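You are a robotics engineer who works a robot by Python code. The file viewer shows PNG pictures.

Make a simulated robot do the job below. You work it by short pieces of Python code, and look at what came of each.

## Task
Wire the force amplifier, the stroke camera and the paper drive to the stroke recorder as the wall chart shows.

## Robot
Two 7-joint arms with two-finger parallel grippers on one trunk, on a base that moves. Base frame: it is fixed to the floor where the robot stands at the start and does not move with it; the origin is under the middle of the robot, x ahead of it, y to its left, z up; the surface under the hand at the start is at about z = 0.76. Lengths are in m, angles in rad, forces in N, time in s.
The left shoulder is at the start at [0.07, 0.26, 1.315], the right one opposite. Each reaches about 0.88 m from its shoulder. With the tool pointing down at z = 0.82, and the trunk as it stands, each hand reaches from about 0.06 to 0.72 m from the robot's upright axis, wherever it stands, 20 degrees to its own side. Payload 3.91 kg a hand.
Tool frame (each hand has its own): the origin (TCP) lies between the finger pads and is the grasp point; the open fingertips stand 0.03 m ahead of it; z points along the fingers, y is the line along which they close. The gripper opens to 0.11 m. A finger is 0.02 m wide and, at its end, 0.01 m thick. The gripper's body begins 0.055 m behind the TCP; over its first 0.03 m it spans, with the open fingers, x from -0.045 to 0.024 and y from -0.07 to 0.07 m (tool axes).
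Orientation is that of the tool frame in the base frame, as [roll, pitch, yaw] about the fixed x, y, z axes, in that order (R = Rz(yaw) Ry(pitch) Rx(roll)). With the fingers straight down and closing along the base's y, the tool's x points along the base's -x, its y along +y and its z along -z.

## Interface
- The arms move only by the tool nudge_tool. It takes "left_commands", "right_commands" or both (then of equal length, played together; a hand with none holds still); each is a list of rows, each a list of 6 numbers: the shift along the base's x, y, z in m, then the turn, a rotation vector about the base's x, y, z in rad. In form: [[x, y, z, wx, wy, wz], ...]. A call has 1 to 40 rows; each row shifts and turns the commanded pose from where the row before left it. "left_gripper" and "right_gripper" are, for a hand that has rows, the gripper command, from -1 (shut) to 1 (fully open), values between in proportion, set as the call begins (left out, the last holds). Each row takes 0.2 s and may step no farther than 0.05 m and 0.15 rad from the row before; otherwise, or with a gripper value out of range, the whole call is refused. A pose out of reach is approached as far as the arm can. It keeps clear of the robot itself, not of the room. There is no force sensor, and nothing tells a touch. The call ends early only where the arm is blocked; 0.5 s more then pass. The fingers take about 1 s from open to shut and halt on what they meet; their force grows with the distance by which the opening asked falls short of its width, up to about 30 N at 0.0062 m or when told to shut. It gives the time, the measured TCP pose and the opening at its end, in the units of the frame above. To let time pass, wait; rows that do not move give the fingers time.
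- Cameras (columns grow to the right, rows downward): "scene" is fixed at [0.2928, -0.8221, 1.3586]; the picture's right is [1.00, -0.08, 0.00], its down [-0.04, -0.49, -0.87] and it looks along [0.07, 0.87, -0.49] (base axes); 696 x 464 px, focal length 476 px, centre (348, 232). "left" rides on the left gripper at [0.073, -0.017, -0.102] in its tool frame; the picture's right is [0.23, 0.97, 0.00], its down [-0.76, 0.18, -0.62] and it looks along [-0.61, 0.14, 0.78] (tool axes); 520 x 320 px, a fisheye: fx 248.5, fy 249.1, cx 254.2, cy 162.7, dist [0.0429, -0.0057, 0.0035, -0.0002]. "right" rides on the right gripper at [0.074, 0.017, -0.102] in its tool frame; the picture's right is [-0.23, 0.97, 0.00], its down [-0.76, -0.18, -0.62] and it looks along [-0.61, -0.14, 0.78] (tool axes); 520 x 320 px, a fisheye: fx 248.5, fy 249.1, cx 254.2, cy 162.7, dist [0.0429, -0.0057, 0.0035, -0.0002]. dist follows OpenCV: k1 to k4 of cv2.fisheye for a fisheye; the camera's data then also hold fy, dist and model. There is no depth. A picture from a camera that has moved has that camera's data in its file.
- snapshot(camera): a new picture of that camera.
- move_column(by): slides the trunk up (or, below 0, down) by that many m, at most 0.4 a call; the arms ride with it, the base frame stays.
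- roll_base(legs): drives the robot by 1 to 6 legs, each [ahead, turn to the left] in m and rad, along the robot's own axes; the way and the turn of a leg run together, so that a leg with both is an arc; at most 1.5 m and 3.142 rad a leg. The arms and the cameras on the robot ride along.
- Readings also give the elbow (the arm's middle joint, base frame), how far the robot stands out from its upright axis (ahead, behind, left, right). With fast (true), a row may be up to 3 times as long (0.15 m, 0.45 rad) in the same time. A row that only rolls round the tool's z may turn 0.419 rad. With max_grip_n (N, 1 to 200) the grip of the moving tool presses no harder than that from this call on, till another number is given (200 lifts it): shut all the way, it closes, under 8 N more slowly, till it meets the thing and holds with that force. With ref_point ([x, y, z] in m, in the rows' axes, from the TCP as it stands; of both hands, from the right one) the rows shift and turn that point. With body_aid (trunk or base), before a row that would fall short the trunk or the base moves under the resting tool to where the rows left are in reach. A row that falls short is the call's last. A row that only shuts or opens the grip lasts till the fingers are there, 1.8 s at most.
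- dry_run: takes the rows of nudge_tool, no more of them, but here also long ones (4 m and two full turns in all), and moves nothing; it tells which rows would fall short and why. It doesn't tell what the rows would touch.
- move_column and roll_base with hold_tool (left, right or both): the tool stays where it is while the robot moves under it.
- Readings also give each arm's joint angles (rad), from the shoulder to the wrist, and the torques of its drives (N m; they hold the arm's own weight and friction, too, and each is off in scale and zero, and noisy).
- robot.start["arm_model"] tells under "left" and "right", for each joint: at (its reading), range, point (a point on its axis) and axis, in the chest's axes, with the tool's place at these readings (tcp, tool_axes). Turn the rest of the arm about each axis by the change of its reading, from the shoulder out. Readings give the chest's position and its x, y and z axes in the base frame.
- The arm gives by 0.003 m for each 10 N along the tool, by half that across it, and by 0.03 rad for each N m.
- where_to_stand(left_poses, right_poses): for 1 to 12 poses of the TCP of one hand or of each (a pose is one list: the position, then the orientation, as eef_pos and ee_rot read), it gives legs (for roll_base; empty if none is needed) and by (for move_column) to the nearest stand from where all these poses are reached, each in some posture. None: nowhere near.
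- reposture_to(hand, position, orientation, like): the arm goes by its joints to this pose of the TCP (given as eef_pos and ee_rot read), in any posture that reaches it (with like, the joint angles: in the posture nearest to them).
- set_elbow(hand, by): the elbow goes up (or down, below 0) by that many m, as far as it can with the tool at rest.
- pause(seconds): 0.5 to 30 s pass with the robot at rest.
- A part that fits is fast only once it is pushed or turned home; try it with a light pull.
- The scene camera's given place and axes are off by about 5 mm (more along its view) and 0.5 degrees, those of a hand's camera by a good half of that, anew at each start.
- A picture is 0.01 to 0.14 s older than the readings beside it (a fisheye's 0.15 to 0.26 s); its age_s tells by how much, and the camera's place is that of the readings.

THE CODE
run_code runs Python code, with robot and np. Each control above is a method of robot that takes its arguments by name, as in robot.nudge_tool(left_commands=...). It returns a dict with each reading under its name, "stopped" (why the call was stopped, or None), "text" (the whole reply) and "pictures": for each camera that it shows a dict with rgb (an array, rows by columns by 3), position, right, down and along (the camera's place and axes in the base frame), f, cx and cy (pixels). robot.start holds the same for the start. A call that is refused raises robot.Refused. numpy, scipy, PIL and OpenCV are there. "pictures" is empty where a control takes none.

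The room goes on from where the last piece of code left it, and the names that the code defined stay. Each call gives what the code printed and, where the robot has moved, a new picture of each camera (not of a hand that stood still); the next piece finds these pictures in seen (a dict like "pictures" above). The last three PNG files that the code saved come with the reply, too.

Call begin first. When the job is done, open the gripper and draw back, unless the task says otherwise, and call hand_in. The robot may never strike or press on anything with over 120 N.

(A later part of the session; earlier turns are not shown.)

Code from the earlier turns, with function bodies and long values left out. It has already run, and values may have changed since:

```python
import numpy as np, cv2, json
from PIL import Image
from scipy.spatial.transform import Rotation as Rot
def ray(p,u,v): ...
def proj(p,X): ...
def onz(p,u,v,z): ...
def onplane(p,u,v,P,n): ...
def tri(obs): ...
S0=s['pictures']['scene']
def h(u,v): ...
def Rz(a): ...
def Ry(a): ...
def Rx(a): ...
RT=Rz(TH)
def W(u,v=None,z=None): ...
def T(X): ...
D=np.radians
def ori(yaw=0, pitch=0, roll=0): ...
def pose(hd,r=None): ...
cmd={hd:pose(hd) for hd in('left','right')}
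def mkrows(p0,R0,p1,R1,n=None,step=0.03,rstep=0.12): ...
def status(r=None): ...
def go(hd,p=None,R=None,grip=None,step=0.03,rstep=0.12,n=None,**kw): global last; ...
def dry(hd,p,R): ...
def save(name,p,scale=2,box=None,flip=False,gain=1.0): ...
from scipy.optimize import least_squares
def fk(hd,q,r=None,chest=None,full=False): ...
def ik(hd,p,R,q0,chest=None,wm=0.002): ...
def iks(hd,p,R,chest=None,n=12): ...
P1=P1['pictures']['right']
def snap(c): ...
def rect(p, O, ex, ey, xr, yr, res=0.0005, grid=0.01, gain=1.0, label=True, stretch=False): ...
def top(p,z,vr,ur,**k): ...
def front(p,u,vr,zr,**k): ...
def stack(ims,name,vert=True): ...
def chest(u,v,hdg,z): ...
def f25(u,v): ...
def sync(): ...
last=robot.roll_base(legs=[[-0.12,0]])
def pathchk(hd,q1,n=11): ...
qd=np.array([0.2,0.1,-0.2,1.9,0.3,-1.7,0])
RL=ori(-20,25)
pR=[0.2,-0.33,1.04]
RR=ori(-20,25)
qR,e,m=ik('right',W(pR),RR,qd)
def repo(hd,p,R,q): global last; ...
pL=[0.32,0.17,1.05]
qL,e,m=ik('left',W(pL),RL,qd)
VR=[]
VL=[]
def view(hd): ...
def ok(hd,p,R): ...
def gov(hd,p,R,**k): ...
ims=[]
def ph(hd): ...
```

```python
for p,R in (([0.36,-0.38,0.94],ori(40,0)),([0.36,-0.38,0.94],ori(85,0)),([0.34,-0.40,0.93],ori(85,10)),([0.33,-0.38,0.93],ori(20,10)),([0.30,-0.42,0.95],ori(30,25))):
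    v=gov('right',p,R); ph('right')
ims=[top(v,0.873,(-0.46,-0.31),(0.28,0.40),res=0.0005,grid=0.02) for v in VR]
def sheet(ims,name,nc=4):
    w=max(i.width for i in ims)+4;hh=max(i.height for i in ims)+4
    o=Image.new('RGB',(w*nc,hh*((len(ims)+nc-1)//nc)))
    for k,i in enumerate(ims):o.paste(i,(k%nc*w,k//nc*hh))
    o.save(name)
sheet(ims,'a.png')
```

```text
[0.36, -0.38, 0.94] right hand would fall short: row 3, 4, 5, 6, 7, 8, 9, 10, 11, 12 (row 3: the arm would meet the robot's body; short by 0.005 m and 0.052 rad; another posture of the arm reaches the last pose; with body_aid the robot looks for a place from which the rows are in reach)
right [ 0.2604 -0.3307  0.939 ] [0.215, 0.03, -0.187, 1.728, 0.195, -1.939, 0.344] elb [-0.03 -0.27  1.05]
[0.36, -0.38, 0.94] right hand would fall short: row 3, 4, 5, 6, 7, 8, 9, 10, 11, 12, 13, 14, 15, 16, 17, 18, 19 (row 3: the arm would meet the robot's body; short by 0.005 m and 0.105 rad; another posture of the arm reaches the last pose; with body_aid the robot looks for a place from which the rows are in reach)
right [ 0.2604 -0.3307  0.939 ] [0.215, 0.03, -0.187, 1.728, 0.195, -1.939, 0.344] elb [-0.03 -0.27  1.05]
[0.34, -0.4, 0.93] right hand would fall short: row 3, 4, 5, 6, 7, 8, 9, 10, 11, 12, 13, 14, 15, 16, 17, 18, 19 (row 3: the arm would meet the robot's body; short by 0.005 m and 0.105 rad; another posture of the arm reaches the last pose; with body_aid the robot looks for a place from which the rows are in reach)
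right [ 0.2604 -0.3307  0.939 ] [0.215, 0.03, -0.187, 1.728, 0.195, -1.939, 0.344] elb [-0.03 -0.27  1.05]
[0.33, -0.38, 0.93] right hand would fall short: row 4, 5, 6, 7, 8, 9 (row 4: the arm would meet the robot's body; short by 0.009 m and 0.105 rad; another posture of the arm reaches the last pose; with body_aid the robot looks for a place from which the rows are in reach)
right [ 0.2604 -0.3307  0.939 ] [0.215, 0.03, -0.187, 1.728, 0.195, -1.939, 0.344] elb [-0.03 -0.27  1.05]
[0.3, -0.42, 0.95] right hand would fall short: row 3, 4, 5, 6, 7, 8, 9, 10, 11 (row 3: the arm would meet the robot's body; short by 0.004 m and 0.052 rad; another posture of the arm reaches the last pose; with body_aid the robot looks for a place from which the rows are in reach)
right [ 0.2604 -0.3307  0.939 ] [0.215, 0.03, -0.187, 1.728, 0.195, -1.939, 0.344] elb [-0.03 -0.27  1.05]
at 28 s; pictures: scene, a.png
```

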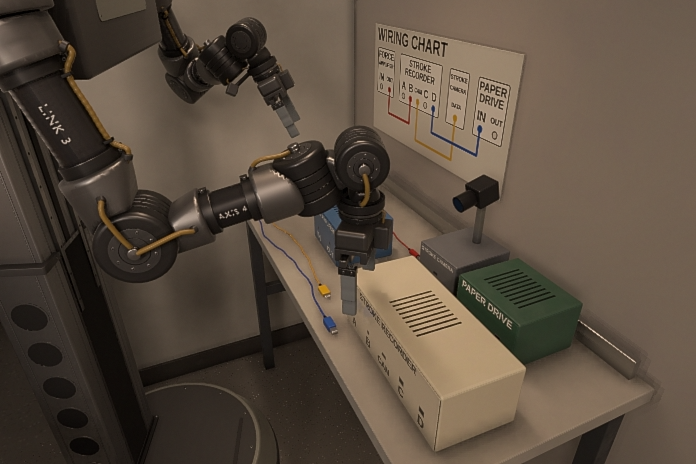

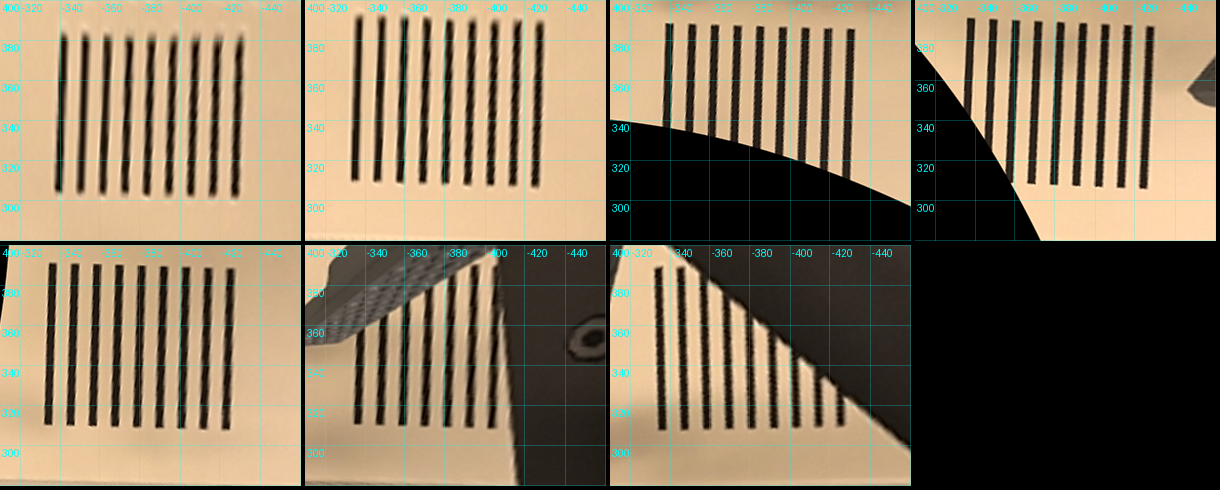

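```python
for p,R in (([0.41,-0.38,0.93],ori(-40,0)),([0.41,-0.38,0.93],ori(35,0)),([0.38,-0.38,0.93],ori(80,0)),([0.35,-0.39,0.93],ori(80,15)),([0.35,-0.39,0.93],ori(30,15)),([0.35,-0.36,0.92],ori(0,15))):
    v=gov('right',p,R); ph('right')
ims=[top(v,0.873,(-0.46,-0.31),(0.28,0.40),res=0.0005,grid=0.02) for v in VR]
sheet(ims,'a.png')
```

```text
right [ 0.4106 -0.3796  0.9302] [0.66, -0.056, -0.086, 0.97, 0.159, -1.634, 0.295] elb [ 0.11 -0.29  1.13]
right [ 0.4101 -0.3803  0.9285] [0.679, -0.017, 0.01, 0.934, -0.473, -1.614, -0.49] elb [ 0.11 -0.31  1.14]
right [ 0.38   -0.3817  0.9295] [0.639, -0.009, 0.136, 1.007, -0.913, -1.681, -0.948] elb [ 0.1  -0.31  1.12]
right [ 0.3501 -0.3922  0.9289] [0.641, -0.099, 0.634, 1.031, -1.063, -1.82, -1.134] elb [ 0.1  -0.29  1.12]
right [ 0.351  -0.3896  0.9289] [0.459, -0.133, 0.452, 1.347, -0.714, -1.656, -0.538] elb [ 0.06 -0.26  1.09]
right [ 0.3488 -0.3611  0.9202] [0.328, -0.073, 0.115, 1.473, -0.394, -1.555, -0.051] elb [ 0.02 -0.26  1.07]
at 39 s; pictures: scene, right, a.png
```

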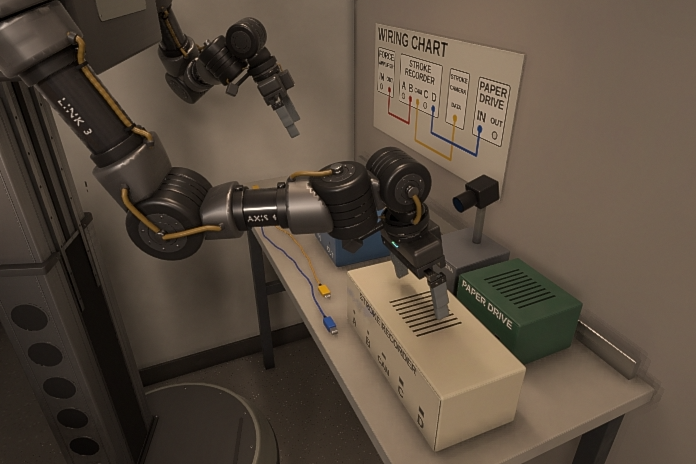

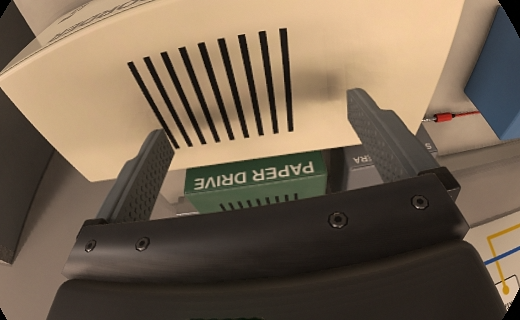

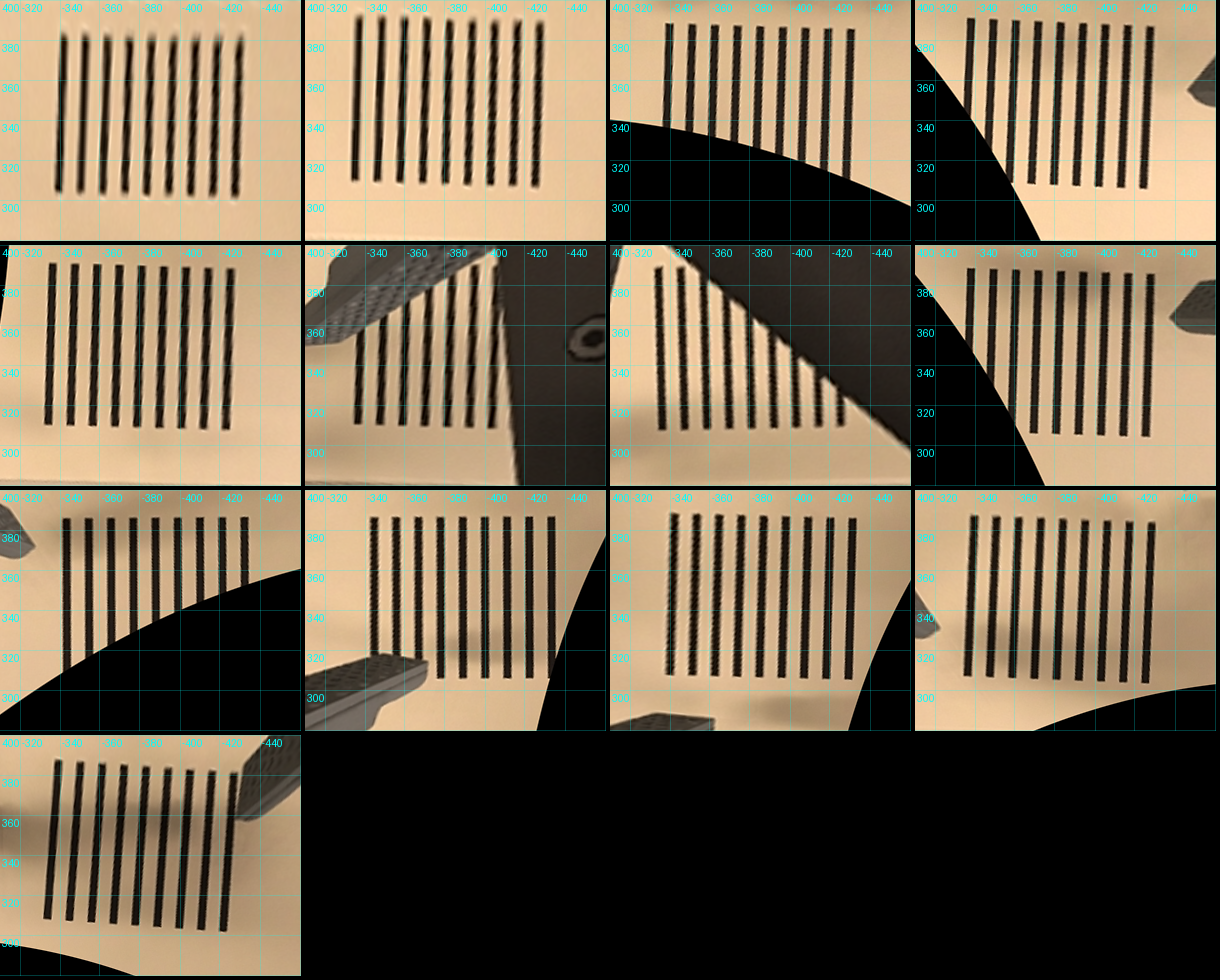

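```python
def pause(t=0.6):
    global last
    last=robot.pause(seconds=t)
v0=VR[-1]; pause(1.0); v1=view('right')
go('right',None,ori(-12,15)); go('right',None,ori(0,15)); v2=view('right'); pause(1.0); v3=view('right')
for v in(v0,v1,v2,v3): print(v['age_s'],v['position'],v['right'],v['q'])
sheet([top(v,0.873,(-0.46,-0.31),(0.28,0.40),res=0.0003,grid=0.02) for v in(v0,v1,v2,v3)],'a.png',2)
```

```text
0.193 [ 0.3548 -0.2362  0.999 ] [-0.1261  0.9904  0.0569] [0.328, -0.073, 0.115, 1.473, -0.394, -1.555, -0.051]
0.192 [ 0.3544 -0.2373  0.9988] [-0.1291  0.99    0.0576] [0.328, -0.073, 0.119, 1.471, -0.398, -1.555, -0.054]
0.207 [ 0.3551 -0.2364  0.9981] [-0.1267  0.9903  0.057 ] [0.33, -0.072, 0.113, 1.468, -0.391, -1.555, -0.054]
0.206 [ 0.3548 -0.2363  0.9982] [-0.1264  0.9904  0.0569] [0.33, -0.072, 0.113, 1.47, -0.391, -1.555, -0.052]
at 42 s; pictures: scene, a.png
```

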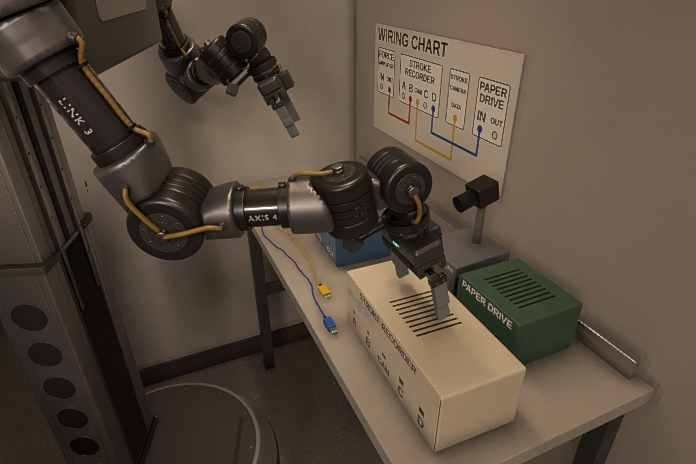

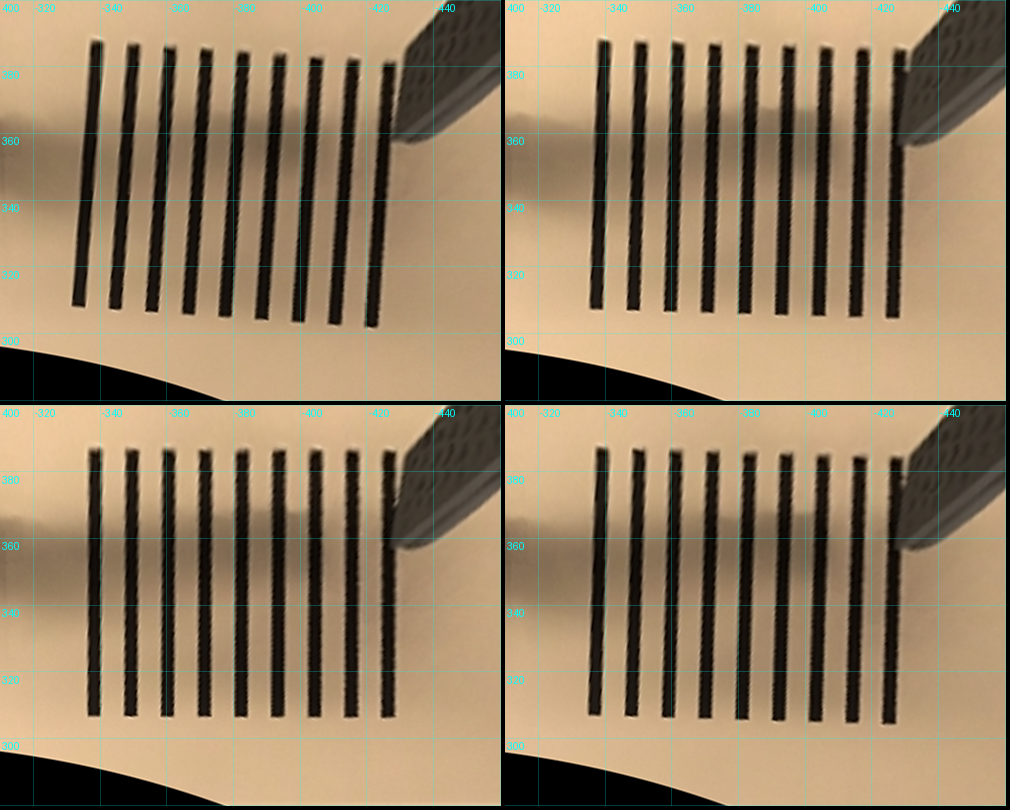

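```python
VR=[v1,v3]
def view(hd,t=0.6):
    if t: pause(t)
    p=snap(hd); p['tp'],p['tR']=pose(hd); p['hd']=hd; p['q']=last[hd+'_joint angles']; p['cmd']=cmd[hd]
    (VR if hd=='right' else VL).append(p); return p
for p,R in (([0.35,-0.39,0.93],ori(30,15)),([0.35,-0.39,0.93],ori(80,15)),([0.38,-0.38,0.93],ori(80,0)),([0.41,-0.38,0.93],ori(35,0)),([0.42,-0.34,0.92],ori(0,0)),([0.41,-0.38,0.93],ori(-40,0)),([0.37,-0.38,0.94],ori(-85,0)),([0.40,-0.33,0.93],ori(-85,10)),([0.34,-0.36,0.93],ori(-45,15)),([0.30,-0.38,0.96],ori(-10,25)),([0.25,-0.38,0.93],ori(0,25)),([0.22,-0.40,0.90],ori(0,25)),([0.22,-0.32,0.90],ori(-25,20))):
    v=gov('right',p,R); ph('right')
ims=[top(v,0.873,(-0.46,-0.31),(0.28,0.40),res=0.0005,grid=0.02) for v in VR]
sheet(ims,'a.png')
```

```text
right [ 0.3499 -0.3912  0.929 ] [0.457, -0.131, 0.447, 1.349, -0.705, -1.653, -0.546] elb [ 0.06 -0.26  1.09]
right [ 0.3512 -0.3902  0.9297] [0.651, -0.094, 0.641, 1.009, -1.11, -1.822, -1.084] elb [ 0.1  -0.3   1.13]
right [ 0.3791 -0.3809  0.9274] [0.648, -0.005, 0.138, 0.99, -0.953, -1.674, -0.897] elb [ 0.1  -0.32  1.12]
right [ 0.4099 -0.3801  0.9288] [0.689, -0.014, 0.012, 0.916, -0.515, -1.616, -0.45] elb [ 0.12 -0.31  1.14]
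right [ 0.4198 -0.3409  0.9192] [0.658, -0.077, -0.096, 0.937, -0.185, -1.602, -0.042] elb [ 0.12 -0.29  1.13]
right [ 0.4087 -0.3804  0.9284] [0.648, -0.052, -0.08, 0.993, 0.12, -1.639, 0.318] elb [ 0.11 -0.29  1.13]
right [ 0.3697 -0.3816  0.9396] [0.552, -0.01, -0.201, 1.201, 0.513, -1.77, 0.806] elb [ 0.08 -0.29  1.1 ]
right [ 0.3992 -0.3318  0.9297] [0.592, -0.04, -0.483, 1.103, 0.574, -1.669, 0.993] elb [ 0.09 -0.28  1.11]
right [ 0.3378 -0.361   0.9291] [0.339, 0.093, -0.358, 1.529, 0.29, -1.63, 0.485] elb [ 0.   -0.3   1.06]
right [ 0.3001 -0.3808  0.9588] [0.15, -0.12, 0.166, 1.827, -0.094, -1.541, -0.26] elb [-0.04 -0.22  1.04]
[0.25, -0.38, 0.93] right hand would fall short: row 2 (row 2: the arm would meet the robot's body; short by 0.018 m and 0.052 rad; another posture of the arm reaches the last pose; with body_aid the robot looks for a place from which the rows are in reach)
right [ 0.3001 -0.3808  0.9588] [0.15, -0.12, 0.166, 1.827, -0.094, -1.541, -0.26] elb [-0.04 -0.22  1.04]
right [ 0.218  -0.4007  0.8991] [0.159, -0.194, 0.759, 1.745, -1.302, -1.424, 0.194] elb [-0.04 -0.21  1.05]
right [ 0.2202 -0.3214  0.8987] [-0.052, 0.134, -0.136, 1.904, -0.497, -1.48, 0.757] elb [-0.14 -0.27  1.03]
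at 69 s; pictures: scene, right, a.png
```

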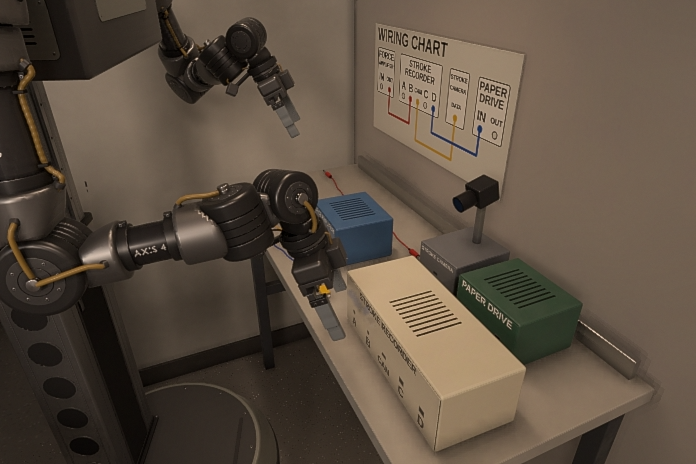

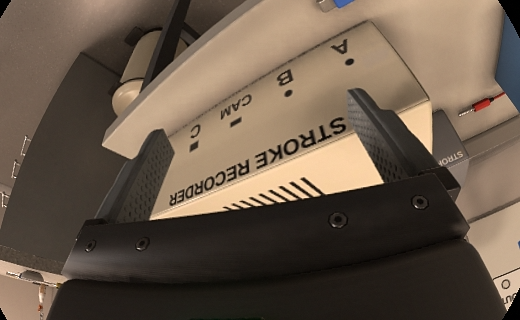

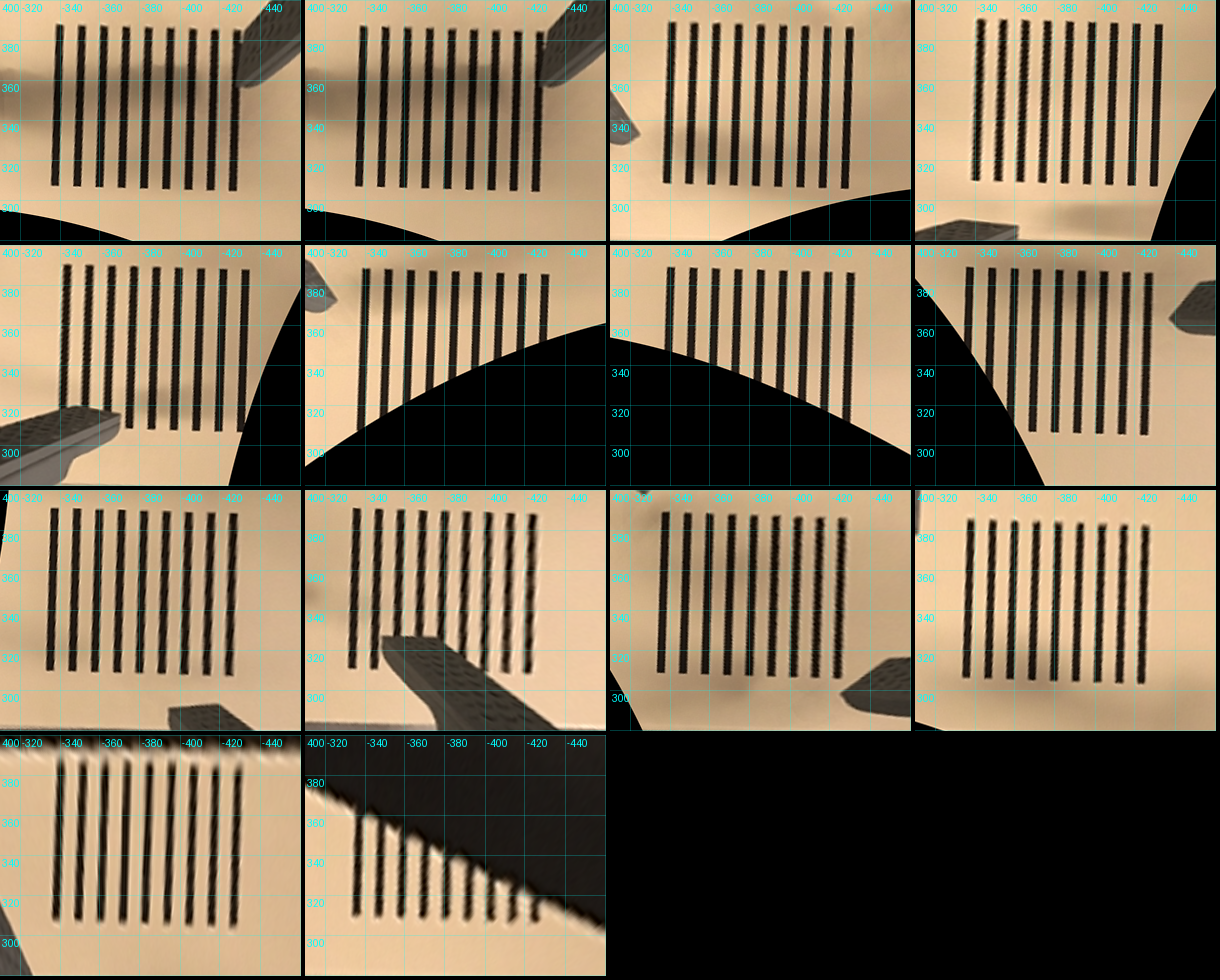

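```python
from scipy import ndimage as ndi
def camR(p):
    M=np.stack([p['right'],p['down'],p['along']],1); U,_,Vt=np.linalg.svd(M); return U@Vt
def adj(p,d):
    q=dict(p);M=camR(p);q['position']=p['position']+M@d[:3];M=M@Rot.from_rotvec(d[3:]).as_matrix()
    q['right'],q['down'],q['along']=M.T;return q
maskR=np.zeros((320,520),np.uint8)
cv2.fillPoly(maskR,[np.array([(0,320),(40,290),(62,262),(82,220),(100,200),(130,155),(150,128),(165,126),(178,150),(155,215),(380,180),(345,115),(345,86),(362,86),(385,108),(400,110),(440,165),(462,168),(472,235),(520,280),(520,320)])],1)
def vis(p,X,m=5,mask=maskR):
    uv=proj(p,W(X));u,v=int(round(uv[0])),int(round(uv[1]))
    return m<=u<520-m and m<=v<320-m and not mask[v-m:v+m+1,u-m:u+m+1].any() and np.hypot(u-260,v-160)<275
def patch(p,O,ex,ey,hx,hy,res):
    a=np.arange(-round(hx/res),round(hx/res)+1)*res;b=np.arange(-round(hy/res),round(hy/res)+1)*res
    A,B=np.meshgrid(a,b);X=(np.array(O)+A[...,None]*np.array(ex)+B[...,None]*np.array(ey))@RT.T
    uv=proj(p,X).astype(np.float32)
    return cv2.remap(p['rgb'].astype(np.float32),uv[...,0],uv[...,1],cv2.INTER_CUBIC).mean(2),A,B
def match(p,O,ex,ey,tf,hx,hy,sx,sy,res=0.0002,blur=2):
    I,A,B=patch(p,O,ex,ey,hx+sx,hy+sy,res)
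    a=np.arange(-round(hx/res),round(hx/res)+1)*res;b=np.arange(-round(hy/res),round(hy/res)+1)*res
    a,b=np.meshgrid(a,b);Tm=ndi.gaussian_filter(tf(a,b).astype(np.float32),blur)
    c=cv2.matchTemplate(I.astype(np.float32),Tm,cv2.TM_CCOEFF_NORMED);j,i=np.unravel_index(c.argmax(),c.shape)
    if not(0<i<c.shape[1]-1 and 0<j<c.shape[0]-1): return None,0
    di=0.5*(c[j,i-1]-c[j,i+1])/(c[j,i-1]-2*c[j,i]+c[j,i+1]);dj=0.5*(c[j-1,i]-c[j+1,i])/(c[j-1,i]-2*c[j,i]+c[j+1,i])
    return np.array(O)+(i+di-(c.shape[1]-1)/2)*res*np.array(ex)+(j+dj-(c.shape[0]-1)/2)*res*np.array(ey),c[j,i]
feat={}
for k in range(0,9,2):
    for e,sg in(('b',1),('f',-1)):
        u=0.3485+sg*0.040-0.0003*k; v=-0.3392-0.01115*k-sg*0.001
        feat['v%s%d'%(e,k)]=dict(X=np.array([u,v,0.873]),ex=[0,1,0],ey=[sg,0,0],tf=lambda a,b:1.-((abs(a)<0.0019)&(b<0)),h=(0.005,0.005),s=(0.0048,0.006))
def hole(w,hh): return lambda a,b:1.-((abs(a)<w/2)&(abs(b)<hh/2))
disc=lambda a,b:1.-(np.hypot(a,b)<0.004)
for n,X,tf,hh in(('A',[0.276,-0.264,0.807],disc,(0.007,0.007)),('B',[0.2745,-0.323,0.807],disc,(0.007,0.007)),('CAM',[0.273,-0.383,0.807],hole(.014,.007),(0.01,0.007)),('C',[0.2715,-0.443,0.807],hole(.014,.010),(0.01,0.008)),('D',[0.27,-0.503,0.807],hole(.014,.010),(0.01,0.008)),('IN',[0.468,-0.344,0.808],hole(.014,.010),(0.01,0.008)),('OUT',[0.468,-0.424,0.808],hole(.014,.010),(0.01,0.008))):
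    feat[n]=dict(X=np.array(X),ex=[0,1,0],ey=[0,0,1],tf=tf,h=hh,s=(0.008,0.008))
def extract(views,d,names=None,thr=0.8,mask=maskR,cmin=0.33):
    obs=[]
    for i,v in enumerate(views):
        p=adj(v,d)
        for n,f in feat.items():
            if names and n not in names: continue
            nrm=np.cross(f['ex'],f['ey']);dirn=T(p['position'])-f['X'];dist=np.linalg.norm(dirn);cs=abs(nrm@dirn)/dist
            if nrm[0]!=0 and dirn[0]>0: continue
            if cs<cmin or not vis(p,f['X'],7,mask): continue
            if n in('IN','OUT'):
                c=T(p['position']);t=(f['X'][0]-0.41)/(f['X'][0]-c[0])
                if t<1 and f['X'][2]-0.008+t*(c[2]-f['X'][2])<0.876: continue
            X,c=match(p,f['X'],f['ex'],f['ey'],f['tf'],*f['h'],*f['s'])
            if c>thr: obs.append((i,n,proj(p,W(X))))
    return obs
def ba(views,obs,d0,fix=False,sp=0.0004,sr=D(0.12),fixpts=False):
    names=sorted({o[1] for o in obs});nv=len(views)
    X0=np.array([feat[n]['X'] for n in names])
    vi=np.array([o[0] for o in obs]);ni=np.array([names.index(o[1]) for o in obs]);uv=np.array([o[2] for o in obs])
    def f(x):
        d=x[:6];X=x[6:6+3*len(names)].reshape(-1,3);e=x[6+3*len(names):].reshape(-1,6);r=np.zeros_like(uv)
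        for i,v in enumerate(views):
            m=vi==i
            if m.any(): r[m]=proj(adj(v,d+e[i]),X[ni[m]]@RT.T)-uv[m]
        f.r=r
        return np.r_[r.ravel()/0.25,(e/[sp,sp,sp,sr,sr,sr]).ravel(),(d-d0)/1e-6 if fix else d/[.003,.003,.003,.006,.006,.006],((X-X0)/(2e-4 if fixpts else 0.01)).ravel()]
    r=least_squares(f,np.r_[d0,X0.ravel(),np.zeros(6*nv)],loss='soft_l1',x_scale=1e-3,max_nfev=30)
    f(r.x);C=np.linalg.inv(r.jac.T@r.jac);sd=np.sqrt(np.diag(C))
    print('rms',np.sqrt((f.r**2).mean()),'d',r.x[:3]*1000,np.degrees(r.x[3:6]),'sd',sd[:3]*1000,np.degrees(sd[3:6]))
    e=r.x[6+3*len(names):].reshape(-1,6);print('pose noise',e[:,:3].std(0)*1000,np.degrees(e[:,3:].std(0)))
    return r.x[:6],{n:(r.x[6+3*k:9+3*k],sd[6+3*k:9+3*k],(ni==k).sum()) for k,n in enumerate(names)},e
dR=np.zeros(6)
for it in range(2):
    obs=extract(VR,dR);print(len(obs))
    dR,pts,e=ba(VR,obs,dR)
    for n,(X,sd,c) in pts.items(): feat[n]['X']=X
for n,(X,sd,c) in pts.items(): print(n,X,sd*1000,c)
```

```text
109
rms 0.056708800906316484 d [0.1197 1.8932 2.6078] [-0.138   0.092  -0.0521] sd [0.4676 1.1426 1.5331] [0.1125 0.151  0.1409]
pose noise [0.317  0.4695 0.2697] [0.0676 0.0562 0.0406]
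116
rms 0.05476905393582167 d [0.255  1.6657 2.9251] [-0.2233  0.0493 -0.0376] sd [0.4579 1.1086 1.5101] [0.1003 0.15   0.1341]
pose noise [0.2493 0.4109 0.2654] [0.0912 0.0663 0.0414]
A [ 0.2826 -0.26    0.8064] [0.8604 0.6553 1.3854] 2
B [ 0.2808 -0.3205  0.8064] [0.7506 0.5092 1.2941] 2
C [ 0.2765 -0.4408  0.807 ] [0.9235 0.6979 1.3706] 2
CAM [ 0.2788 -0.3809  0.8065] [0.7734 0.506  1.2874] 2
D [ 0.2735 -0.4998  0.8082] [6.4799 4.6884 6.1488] 1
IN [ 0.4721 -0.3454  0.8099] [4.9619 2.4161 8.4092] 1
vb0 [ 0.3914 -0.34    0.8738] [0.2608 0.2878 1.3124] 12
vb2 [ 0.3908 -0.3621  0.8737] [0.2409 0.2598 1.3129] 12
vb4 [ 0.3901 -0.3842  0.8737] [0.2392 0.2706 1.3136] 12
vb6 [ 0.3894 -0.4062  0.8738] [0.2559 0.3163 1.314 ] 12
vb8 [ 0.3887 -0.4283  0.8738] [0.2907 0.3859 1.3143] 10
vf0 [ 0.311  -0.3377  0.8738] [0.4078 0.3462 1.3074] 10
vf2 [ 0.3103 -0.3598  0.8739] [0.3978 0.3205 1.3046] 9
vf4 [ 0.3097 -0.3819  0.8737] [0.3988 0.326  1.3044] 10
vf6 [ 0.309  -0.4039  0.8737] [0.4124 0.3615 1.3064] 10
vf8 [ 0.3084 -0.426   0.8738] [0.4354 0.4221 1.3057] 9
at 69 s; pictures: none, as the robot has not moved
```

```python
print('lens',*[(T(x[0]),x[1]) for x in [tri([(S0,*h(917,407)),(P1,*f25(430,463))])]])
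print('stalk',*[(T(x[0]),x[1]) for x in [tri([(S0,*h(955,483)),(P1,*f25(464,476))])]])
n0=len(VR)
for p,R in (([0.30,-0.33,0.95],ori(-25,20)),([0.40,-0.36,0.92],ori(-20,5)),([0.42,-0.35,0.915],ori(0,0)),([0.41,-0.40,0.92],ori(25,5)),([0.41,-0.30,0.92],ori(25,5)),([0.40,-0.22,0.92],ori(0,5)),([0.37,-0.16,0.91],ori(-30,10)),([0.36,-0.17,0.91],ori(0,10))):
    v=gov('right',p,R); ph('right')
sheet([Image.fromarray(v['rgb'][::-1,::-1]) for v in VR[n0:]],'a.png',2)
sheet([front(adj(v,dR),0.475,(-0.48,-0.14),(0.76,0.88),res=0.0005,grid=0.02,gain=1.5) for v in VR[n0:]],'b.png',2)
```

```text
lens (array([ 0.5152, -0.2212,  0.965 ]), [array([-1.6,  0.7]), array([-0.7,  3. ])])
stalk (array([ 0.58  , -0.2117,  0.8596]), [array([-3.1,  1.2]), array([-1. ,  4.2])])
right [ 0.3003 -0.3305  0.9483] [0.164, 0.017, -0.075, 1.798, -0.499, -1.621, 0.66] elb [-0.05 -0.26  1.04]
right [ 0.4001 -0.3605  0.9168] [0.574, -0.024, -0.031, 1.087, -0.466, -1.578, 0.504] elb [ 0.09 -0.3   1.11]
right [ 0.4205 -0.3504  0.9131] [0.712, -0.03, -0.063, 0.827, -0.571, -1.532, 0.288] elb [ 0.12 -0.31  1.15]
right [ 0.4096 -0.3997  0.9193] [0.724, 0.063, 0.03, 0.817, -0.834, -1.443, -0.012] elb [ 0.11 -0.34  1.15]
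right [ 0.411  -0.3005  0.9181] [0.621, -0.073, -0.03, 0.998, -0.834, -1.55, 0.119] elb [ 0.1  -0.28  1.12]
right [ 0.4    -0.2205  0.9203] [0.506, -0.161, -0.209, 1.171, -0.574, -1.621, 0.485] elb [ 0.08 -0.24  1.1 ]
right [ 0.3699 -0.1588  0.9073] [0.394, -0.12, -0.553, 1.342, -0.244, -1.611, 0.981] elb [ 0.04 -0.23  1.08]
right [ 0.3593 -0.1699  0.9091] [0.337, -0.136, -0.365, 1.401, -0.527, -1.59, 0.567] elb [ 0.03 -0.22  1.07]
at 85 s; pictures: scene, right, a.png, b.png
```

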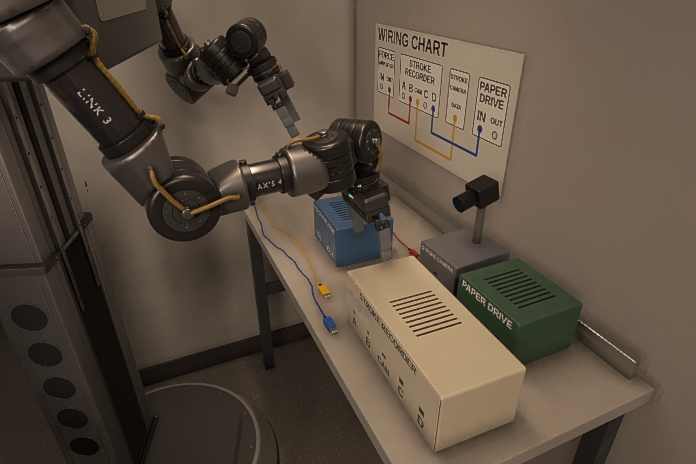

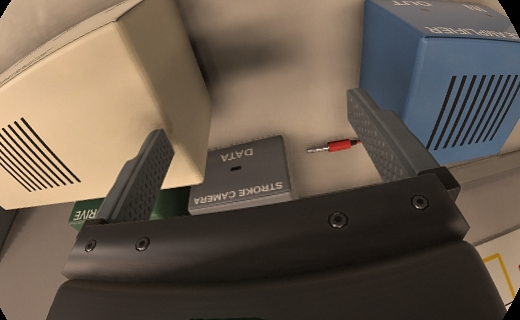

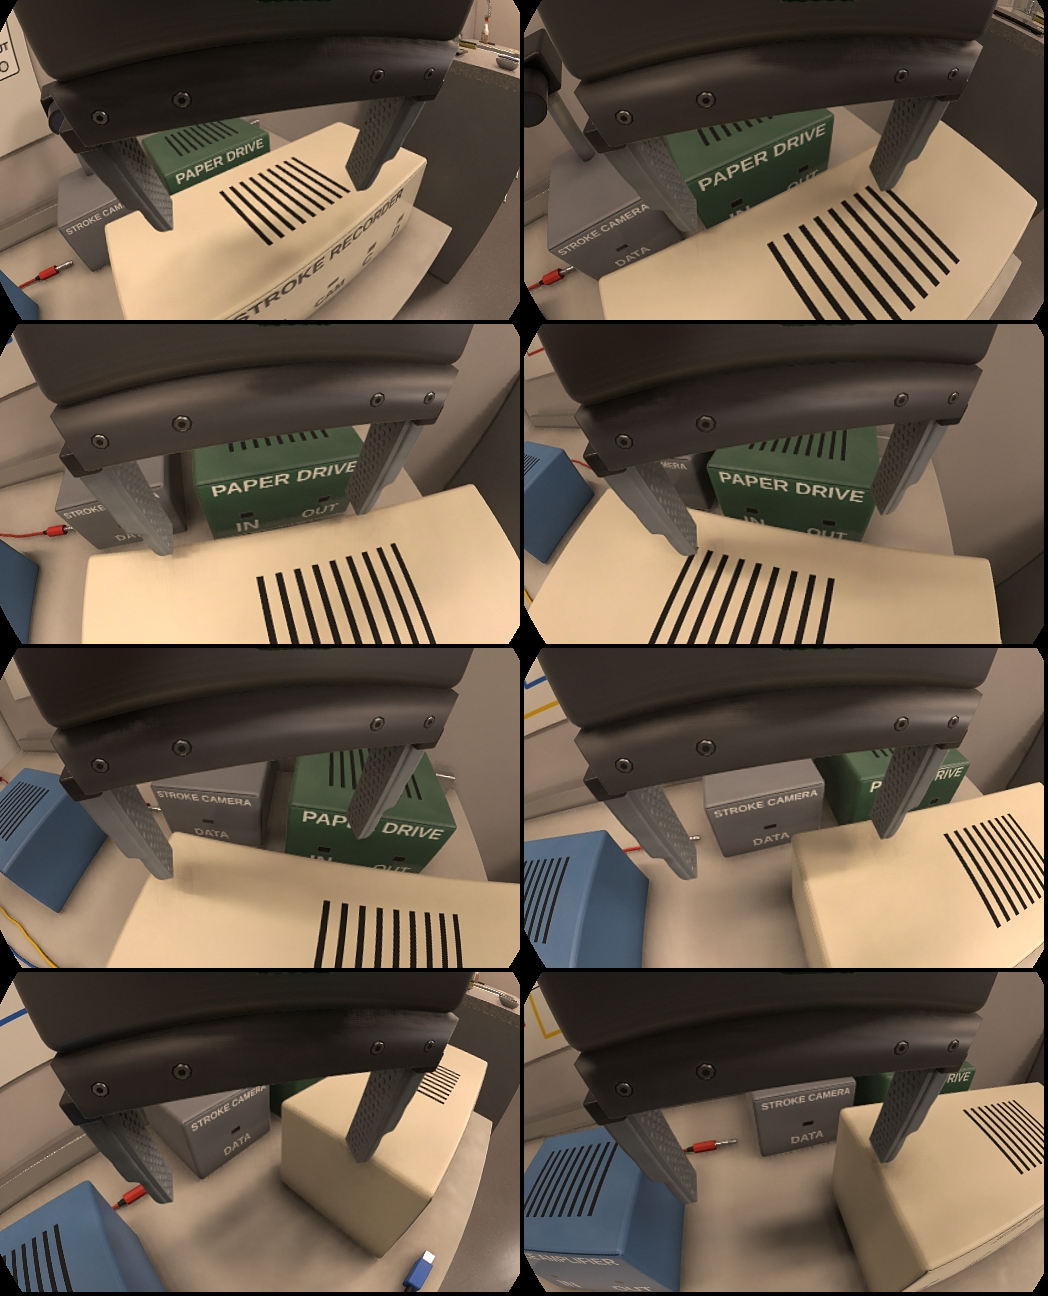

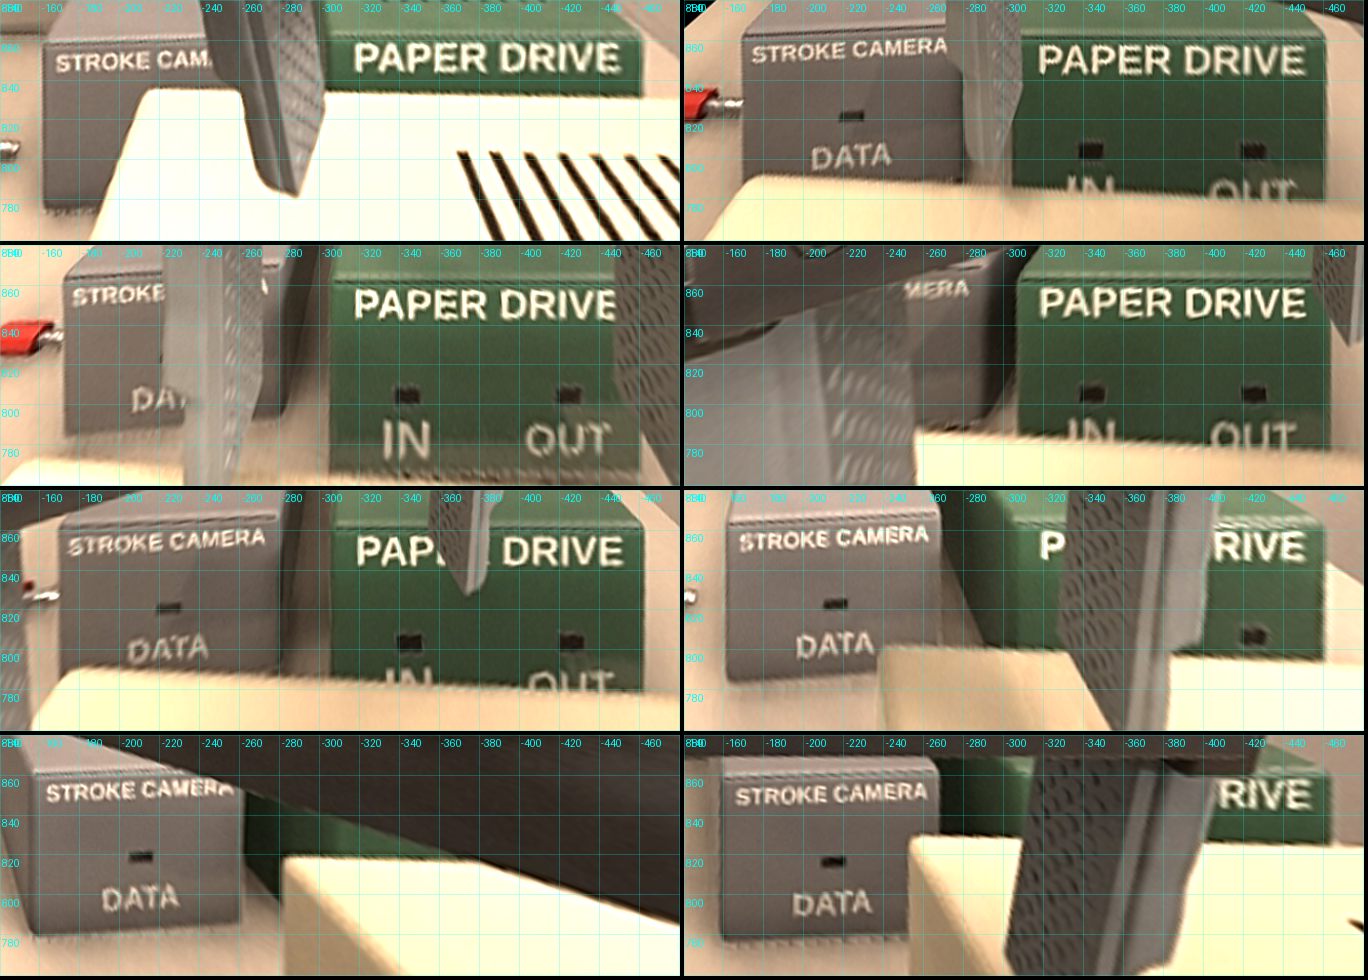

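```python
feat['IN']['X']=np.array([0.475,-0.344,0.8055]);feat['OUT']['X']=np.array([0.475,-0.424,0.8055])
feat['DATA']=dict(X=np.array([0.487,-0.217,0.806]),ex=[0,1,0],ey=[0,0,1],tf=hole(.014,.0065),h=(0.01,0.007),s=(0.008,0.008))
for it in range(2):
    obs=extract(VR,dR,cmin=0.28,thr=0.78);print(len(obs))
    dR,pts,e=ba(VR,obs,dR)
    for n,(X,sd,c) in pts.items(): feat[n]['X']=X
for n,(X,sd,c) in pts.items(): print(n,X,sd*1000,c)
sheet([top(adj(VR[i],dR),z,(-0.56,-0.14),(0.38,0.66),res=0.0006,grid=0.02,gain=1.1) for i,z in((8,0.873),(8,0.862),(6,0.873),(20,0.852))],'a.png',2)
sheet([top(adj(VR[i],dR),0.763,(-0.3,0.0),(0.2,0.56),res=0.0005,grid=0.02,gain=1.1) for i in(20,21)],'b.png',2)
```

```text
182
rms 0.07780089422203759 d [0.4121 0.914  4.3389] [-0.2068 -0.0019 -0.0587] sd [0.3089 0.8351 0.9769] [0.0769 0.0859 0.0836]
pose noise [0.2863 0.3997 0.3011] [0.0724 0.0561 0.0374]
179
rms 0.07489160562689746 d [0.3513 0.8019 4.5591] [-0.1907  0.0087 -0.0534] sd [0.3129 0.8309 0.9725] [0.0801 0.0876 0.0839]
pose noise [0.2685 0.3843 0.2969] [0.076  0.0609 0.0399]
A [ 0.2832 -0.2604  0.8054] [0.793  0.5583 1.2593] 2
B [ 0.2814 -0.3206  0.8053] [0.6557 0.4097 1.1506] 2
C [ 0.2781 -0.4409  0.8052] [0.6308 0.5174 1.1367] 3
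CAM [ 0.2796 -0.3808  0.8053] [0.6713 0.4207 1.1359] 2
D [ 0.2736 -0.499   0.8078] [6.4718 4.6458 6.1321] 1
DATA [ 0.4868 -0.2174  0.8052] [0.5219 0.4007 1.1535] 6
IN [ 0.4737 -0.3443  0.8053] [0.5407 0.3484 1.1973] 5
OUT [ 0.474  -0.4245  0.8049] [5.2525 3.9309 7.6048] 2
vb0 [ 0.3914 -0.3401  0.8726] [0.2162 0.2353 1.0689] 18
vb2 [ 0.3907 -0.3621  0.8725] [0.2153 0.2369 1.0676] 19
vb4 [ 0.39   -0.3841  0.8726] [0.2213 0.2481 1.0672] 19
vb6 [ 0.3894 -0.4061  0.8726] [0.2336 0.2686 1.067 ] 19
vb8 [ 0.3887 -0.428   0.8726] [0.2529 0.2981 1.0669] 16
vf0 [ 0.3113 -0.3378  0.8726] [0.2698 0.2718 1.0613] 14
vf2 [ 0.3107 -0.3598  0.8726] [0.273  0.2685 1.0571] 13
vf4 [ 0.3101 -0.3818  0.8726] [0.2816 0.2735 1.0534] 14
vf6 [ 0.3094 -0.4038  0.8726] [0.2968 0.2882 1.0542] 13
vf8 [ 0.3087 -0.4257  0.8726] [0.3176 0.3132 1.0557] 11
at 85 s; pictures: a.png, b.png
```

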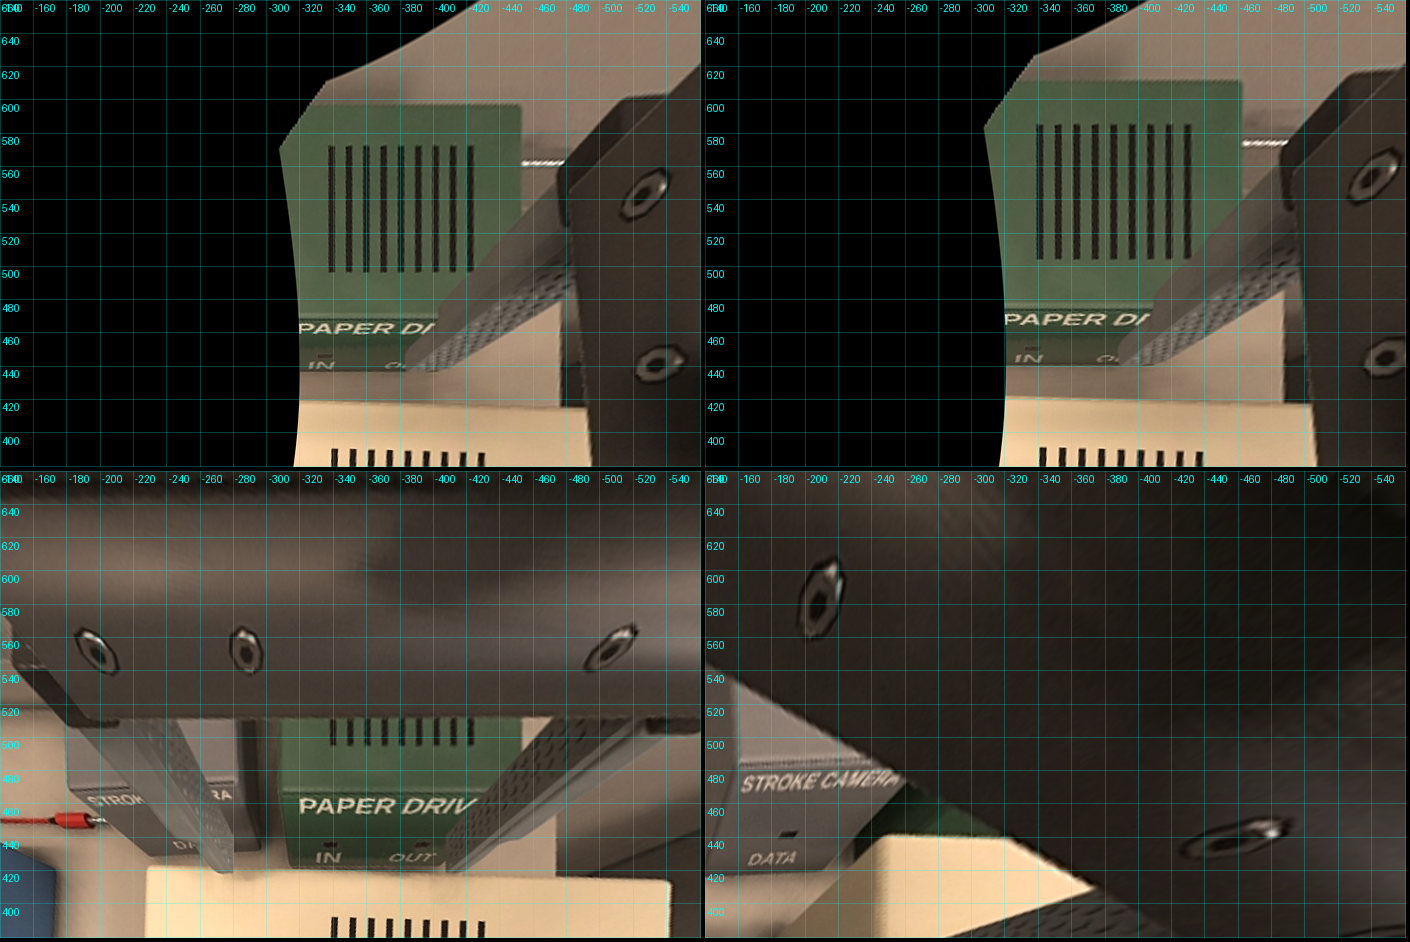

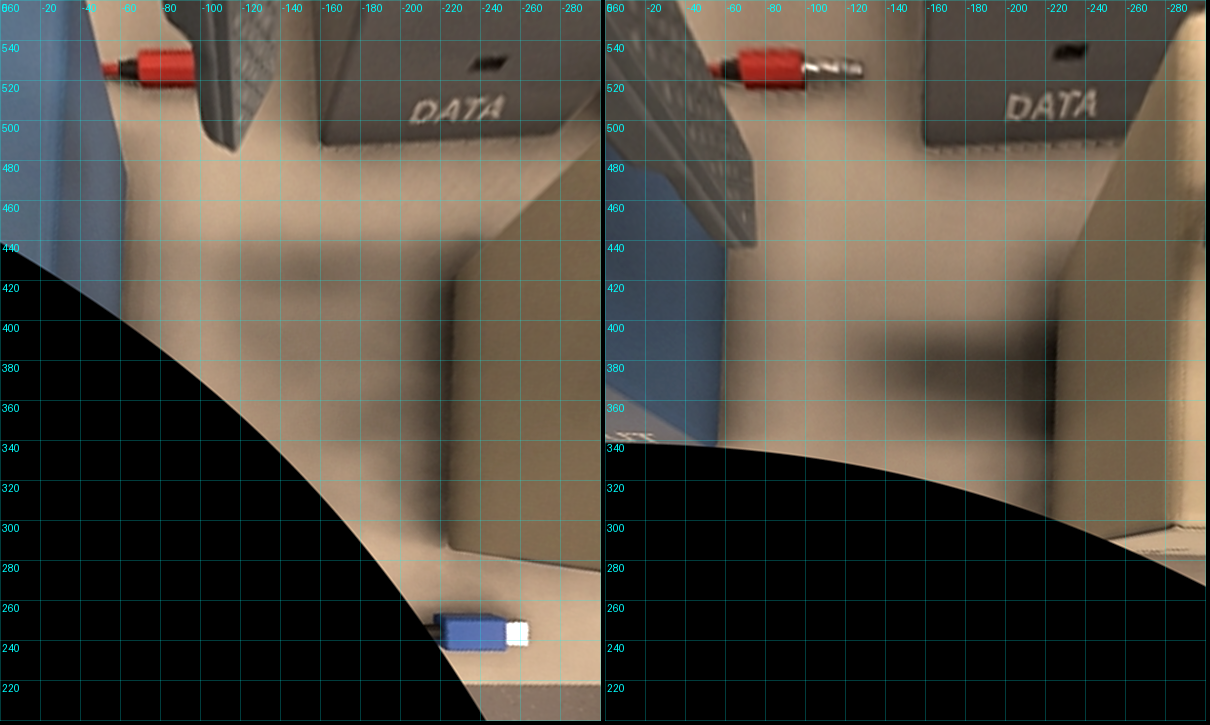

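```python
def tq(hd): return np.array(last[hd+'_joint torques'])
def err(hd):
    p,R=pose(hd); return np.round(T(p-cmd[hd][0])*1000,1),np.round(np.degrees(T(Rot.from_matrix(R@cmd[hd][1].T).as_rotvec())),2)
go('right',[0.38,-0.25,0.94],ori(0,5),grip=-1)
assert ok('right',[0.447,-0.384,0.93],ori(0,0))
go('right',[0.447,-0.384,0.93],ori(0,0))
v=view('right');ph('right');print(last['right_finger_gap'])
save('a.png',v,2.5,flip=True,gain=1.2)
ok('right',[0.447,-0.384,0.85],ori(0,0));ok('right',[0.49,-0.384,0.85],ori(0,0))
```

```text
right [ 0.4465 -0.3847  0.9299] [0.867, 0.0, -0.091, 0.579, -0.49, -1.429, 0.194] elb [ 0.15 -0.33  1.19]
0.0001
[0.447, -0.384, 0.85] right hand would fall short: row 2, 3 (row 2: the arm is stretched; short by 0.006 m and 0.0 rad; the last pose is in reach with the trunk moved by -0.15 m; with body_aid the robot looks for a place from which the rows are in reach)
[0.49, -0.384, 0.85] right hand would fall short: row 2, 3, 4 (row 2: the arm is stretched; short by 0.019 m and 0.0 rad; the last pose is in reach with the trunk moved by -0.15 m; with body_aid the robot looks for a place from which the rows are in reach)
at 88 s; pictures: scene, right, a.png
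```

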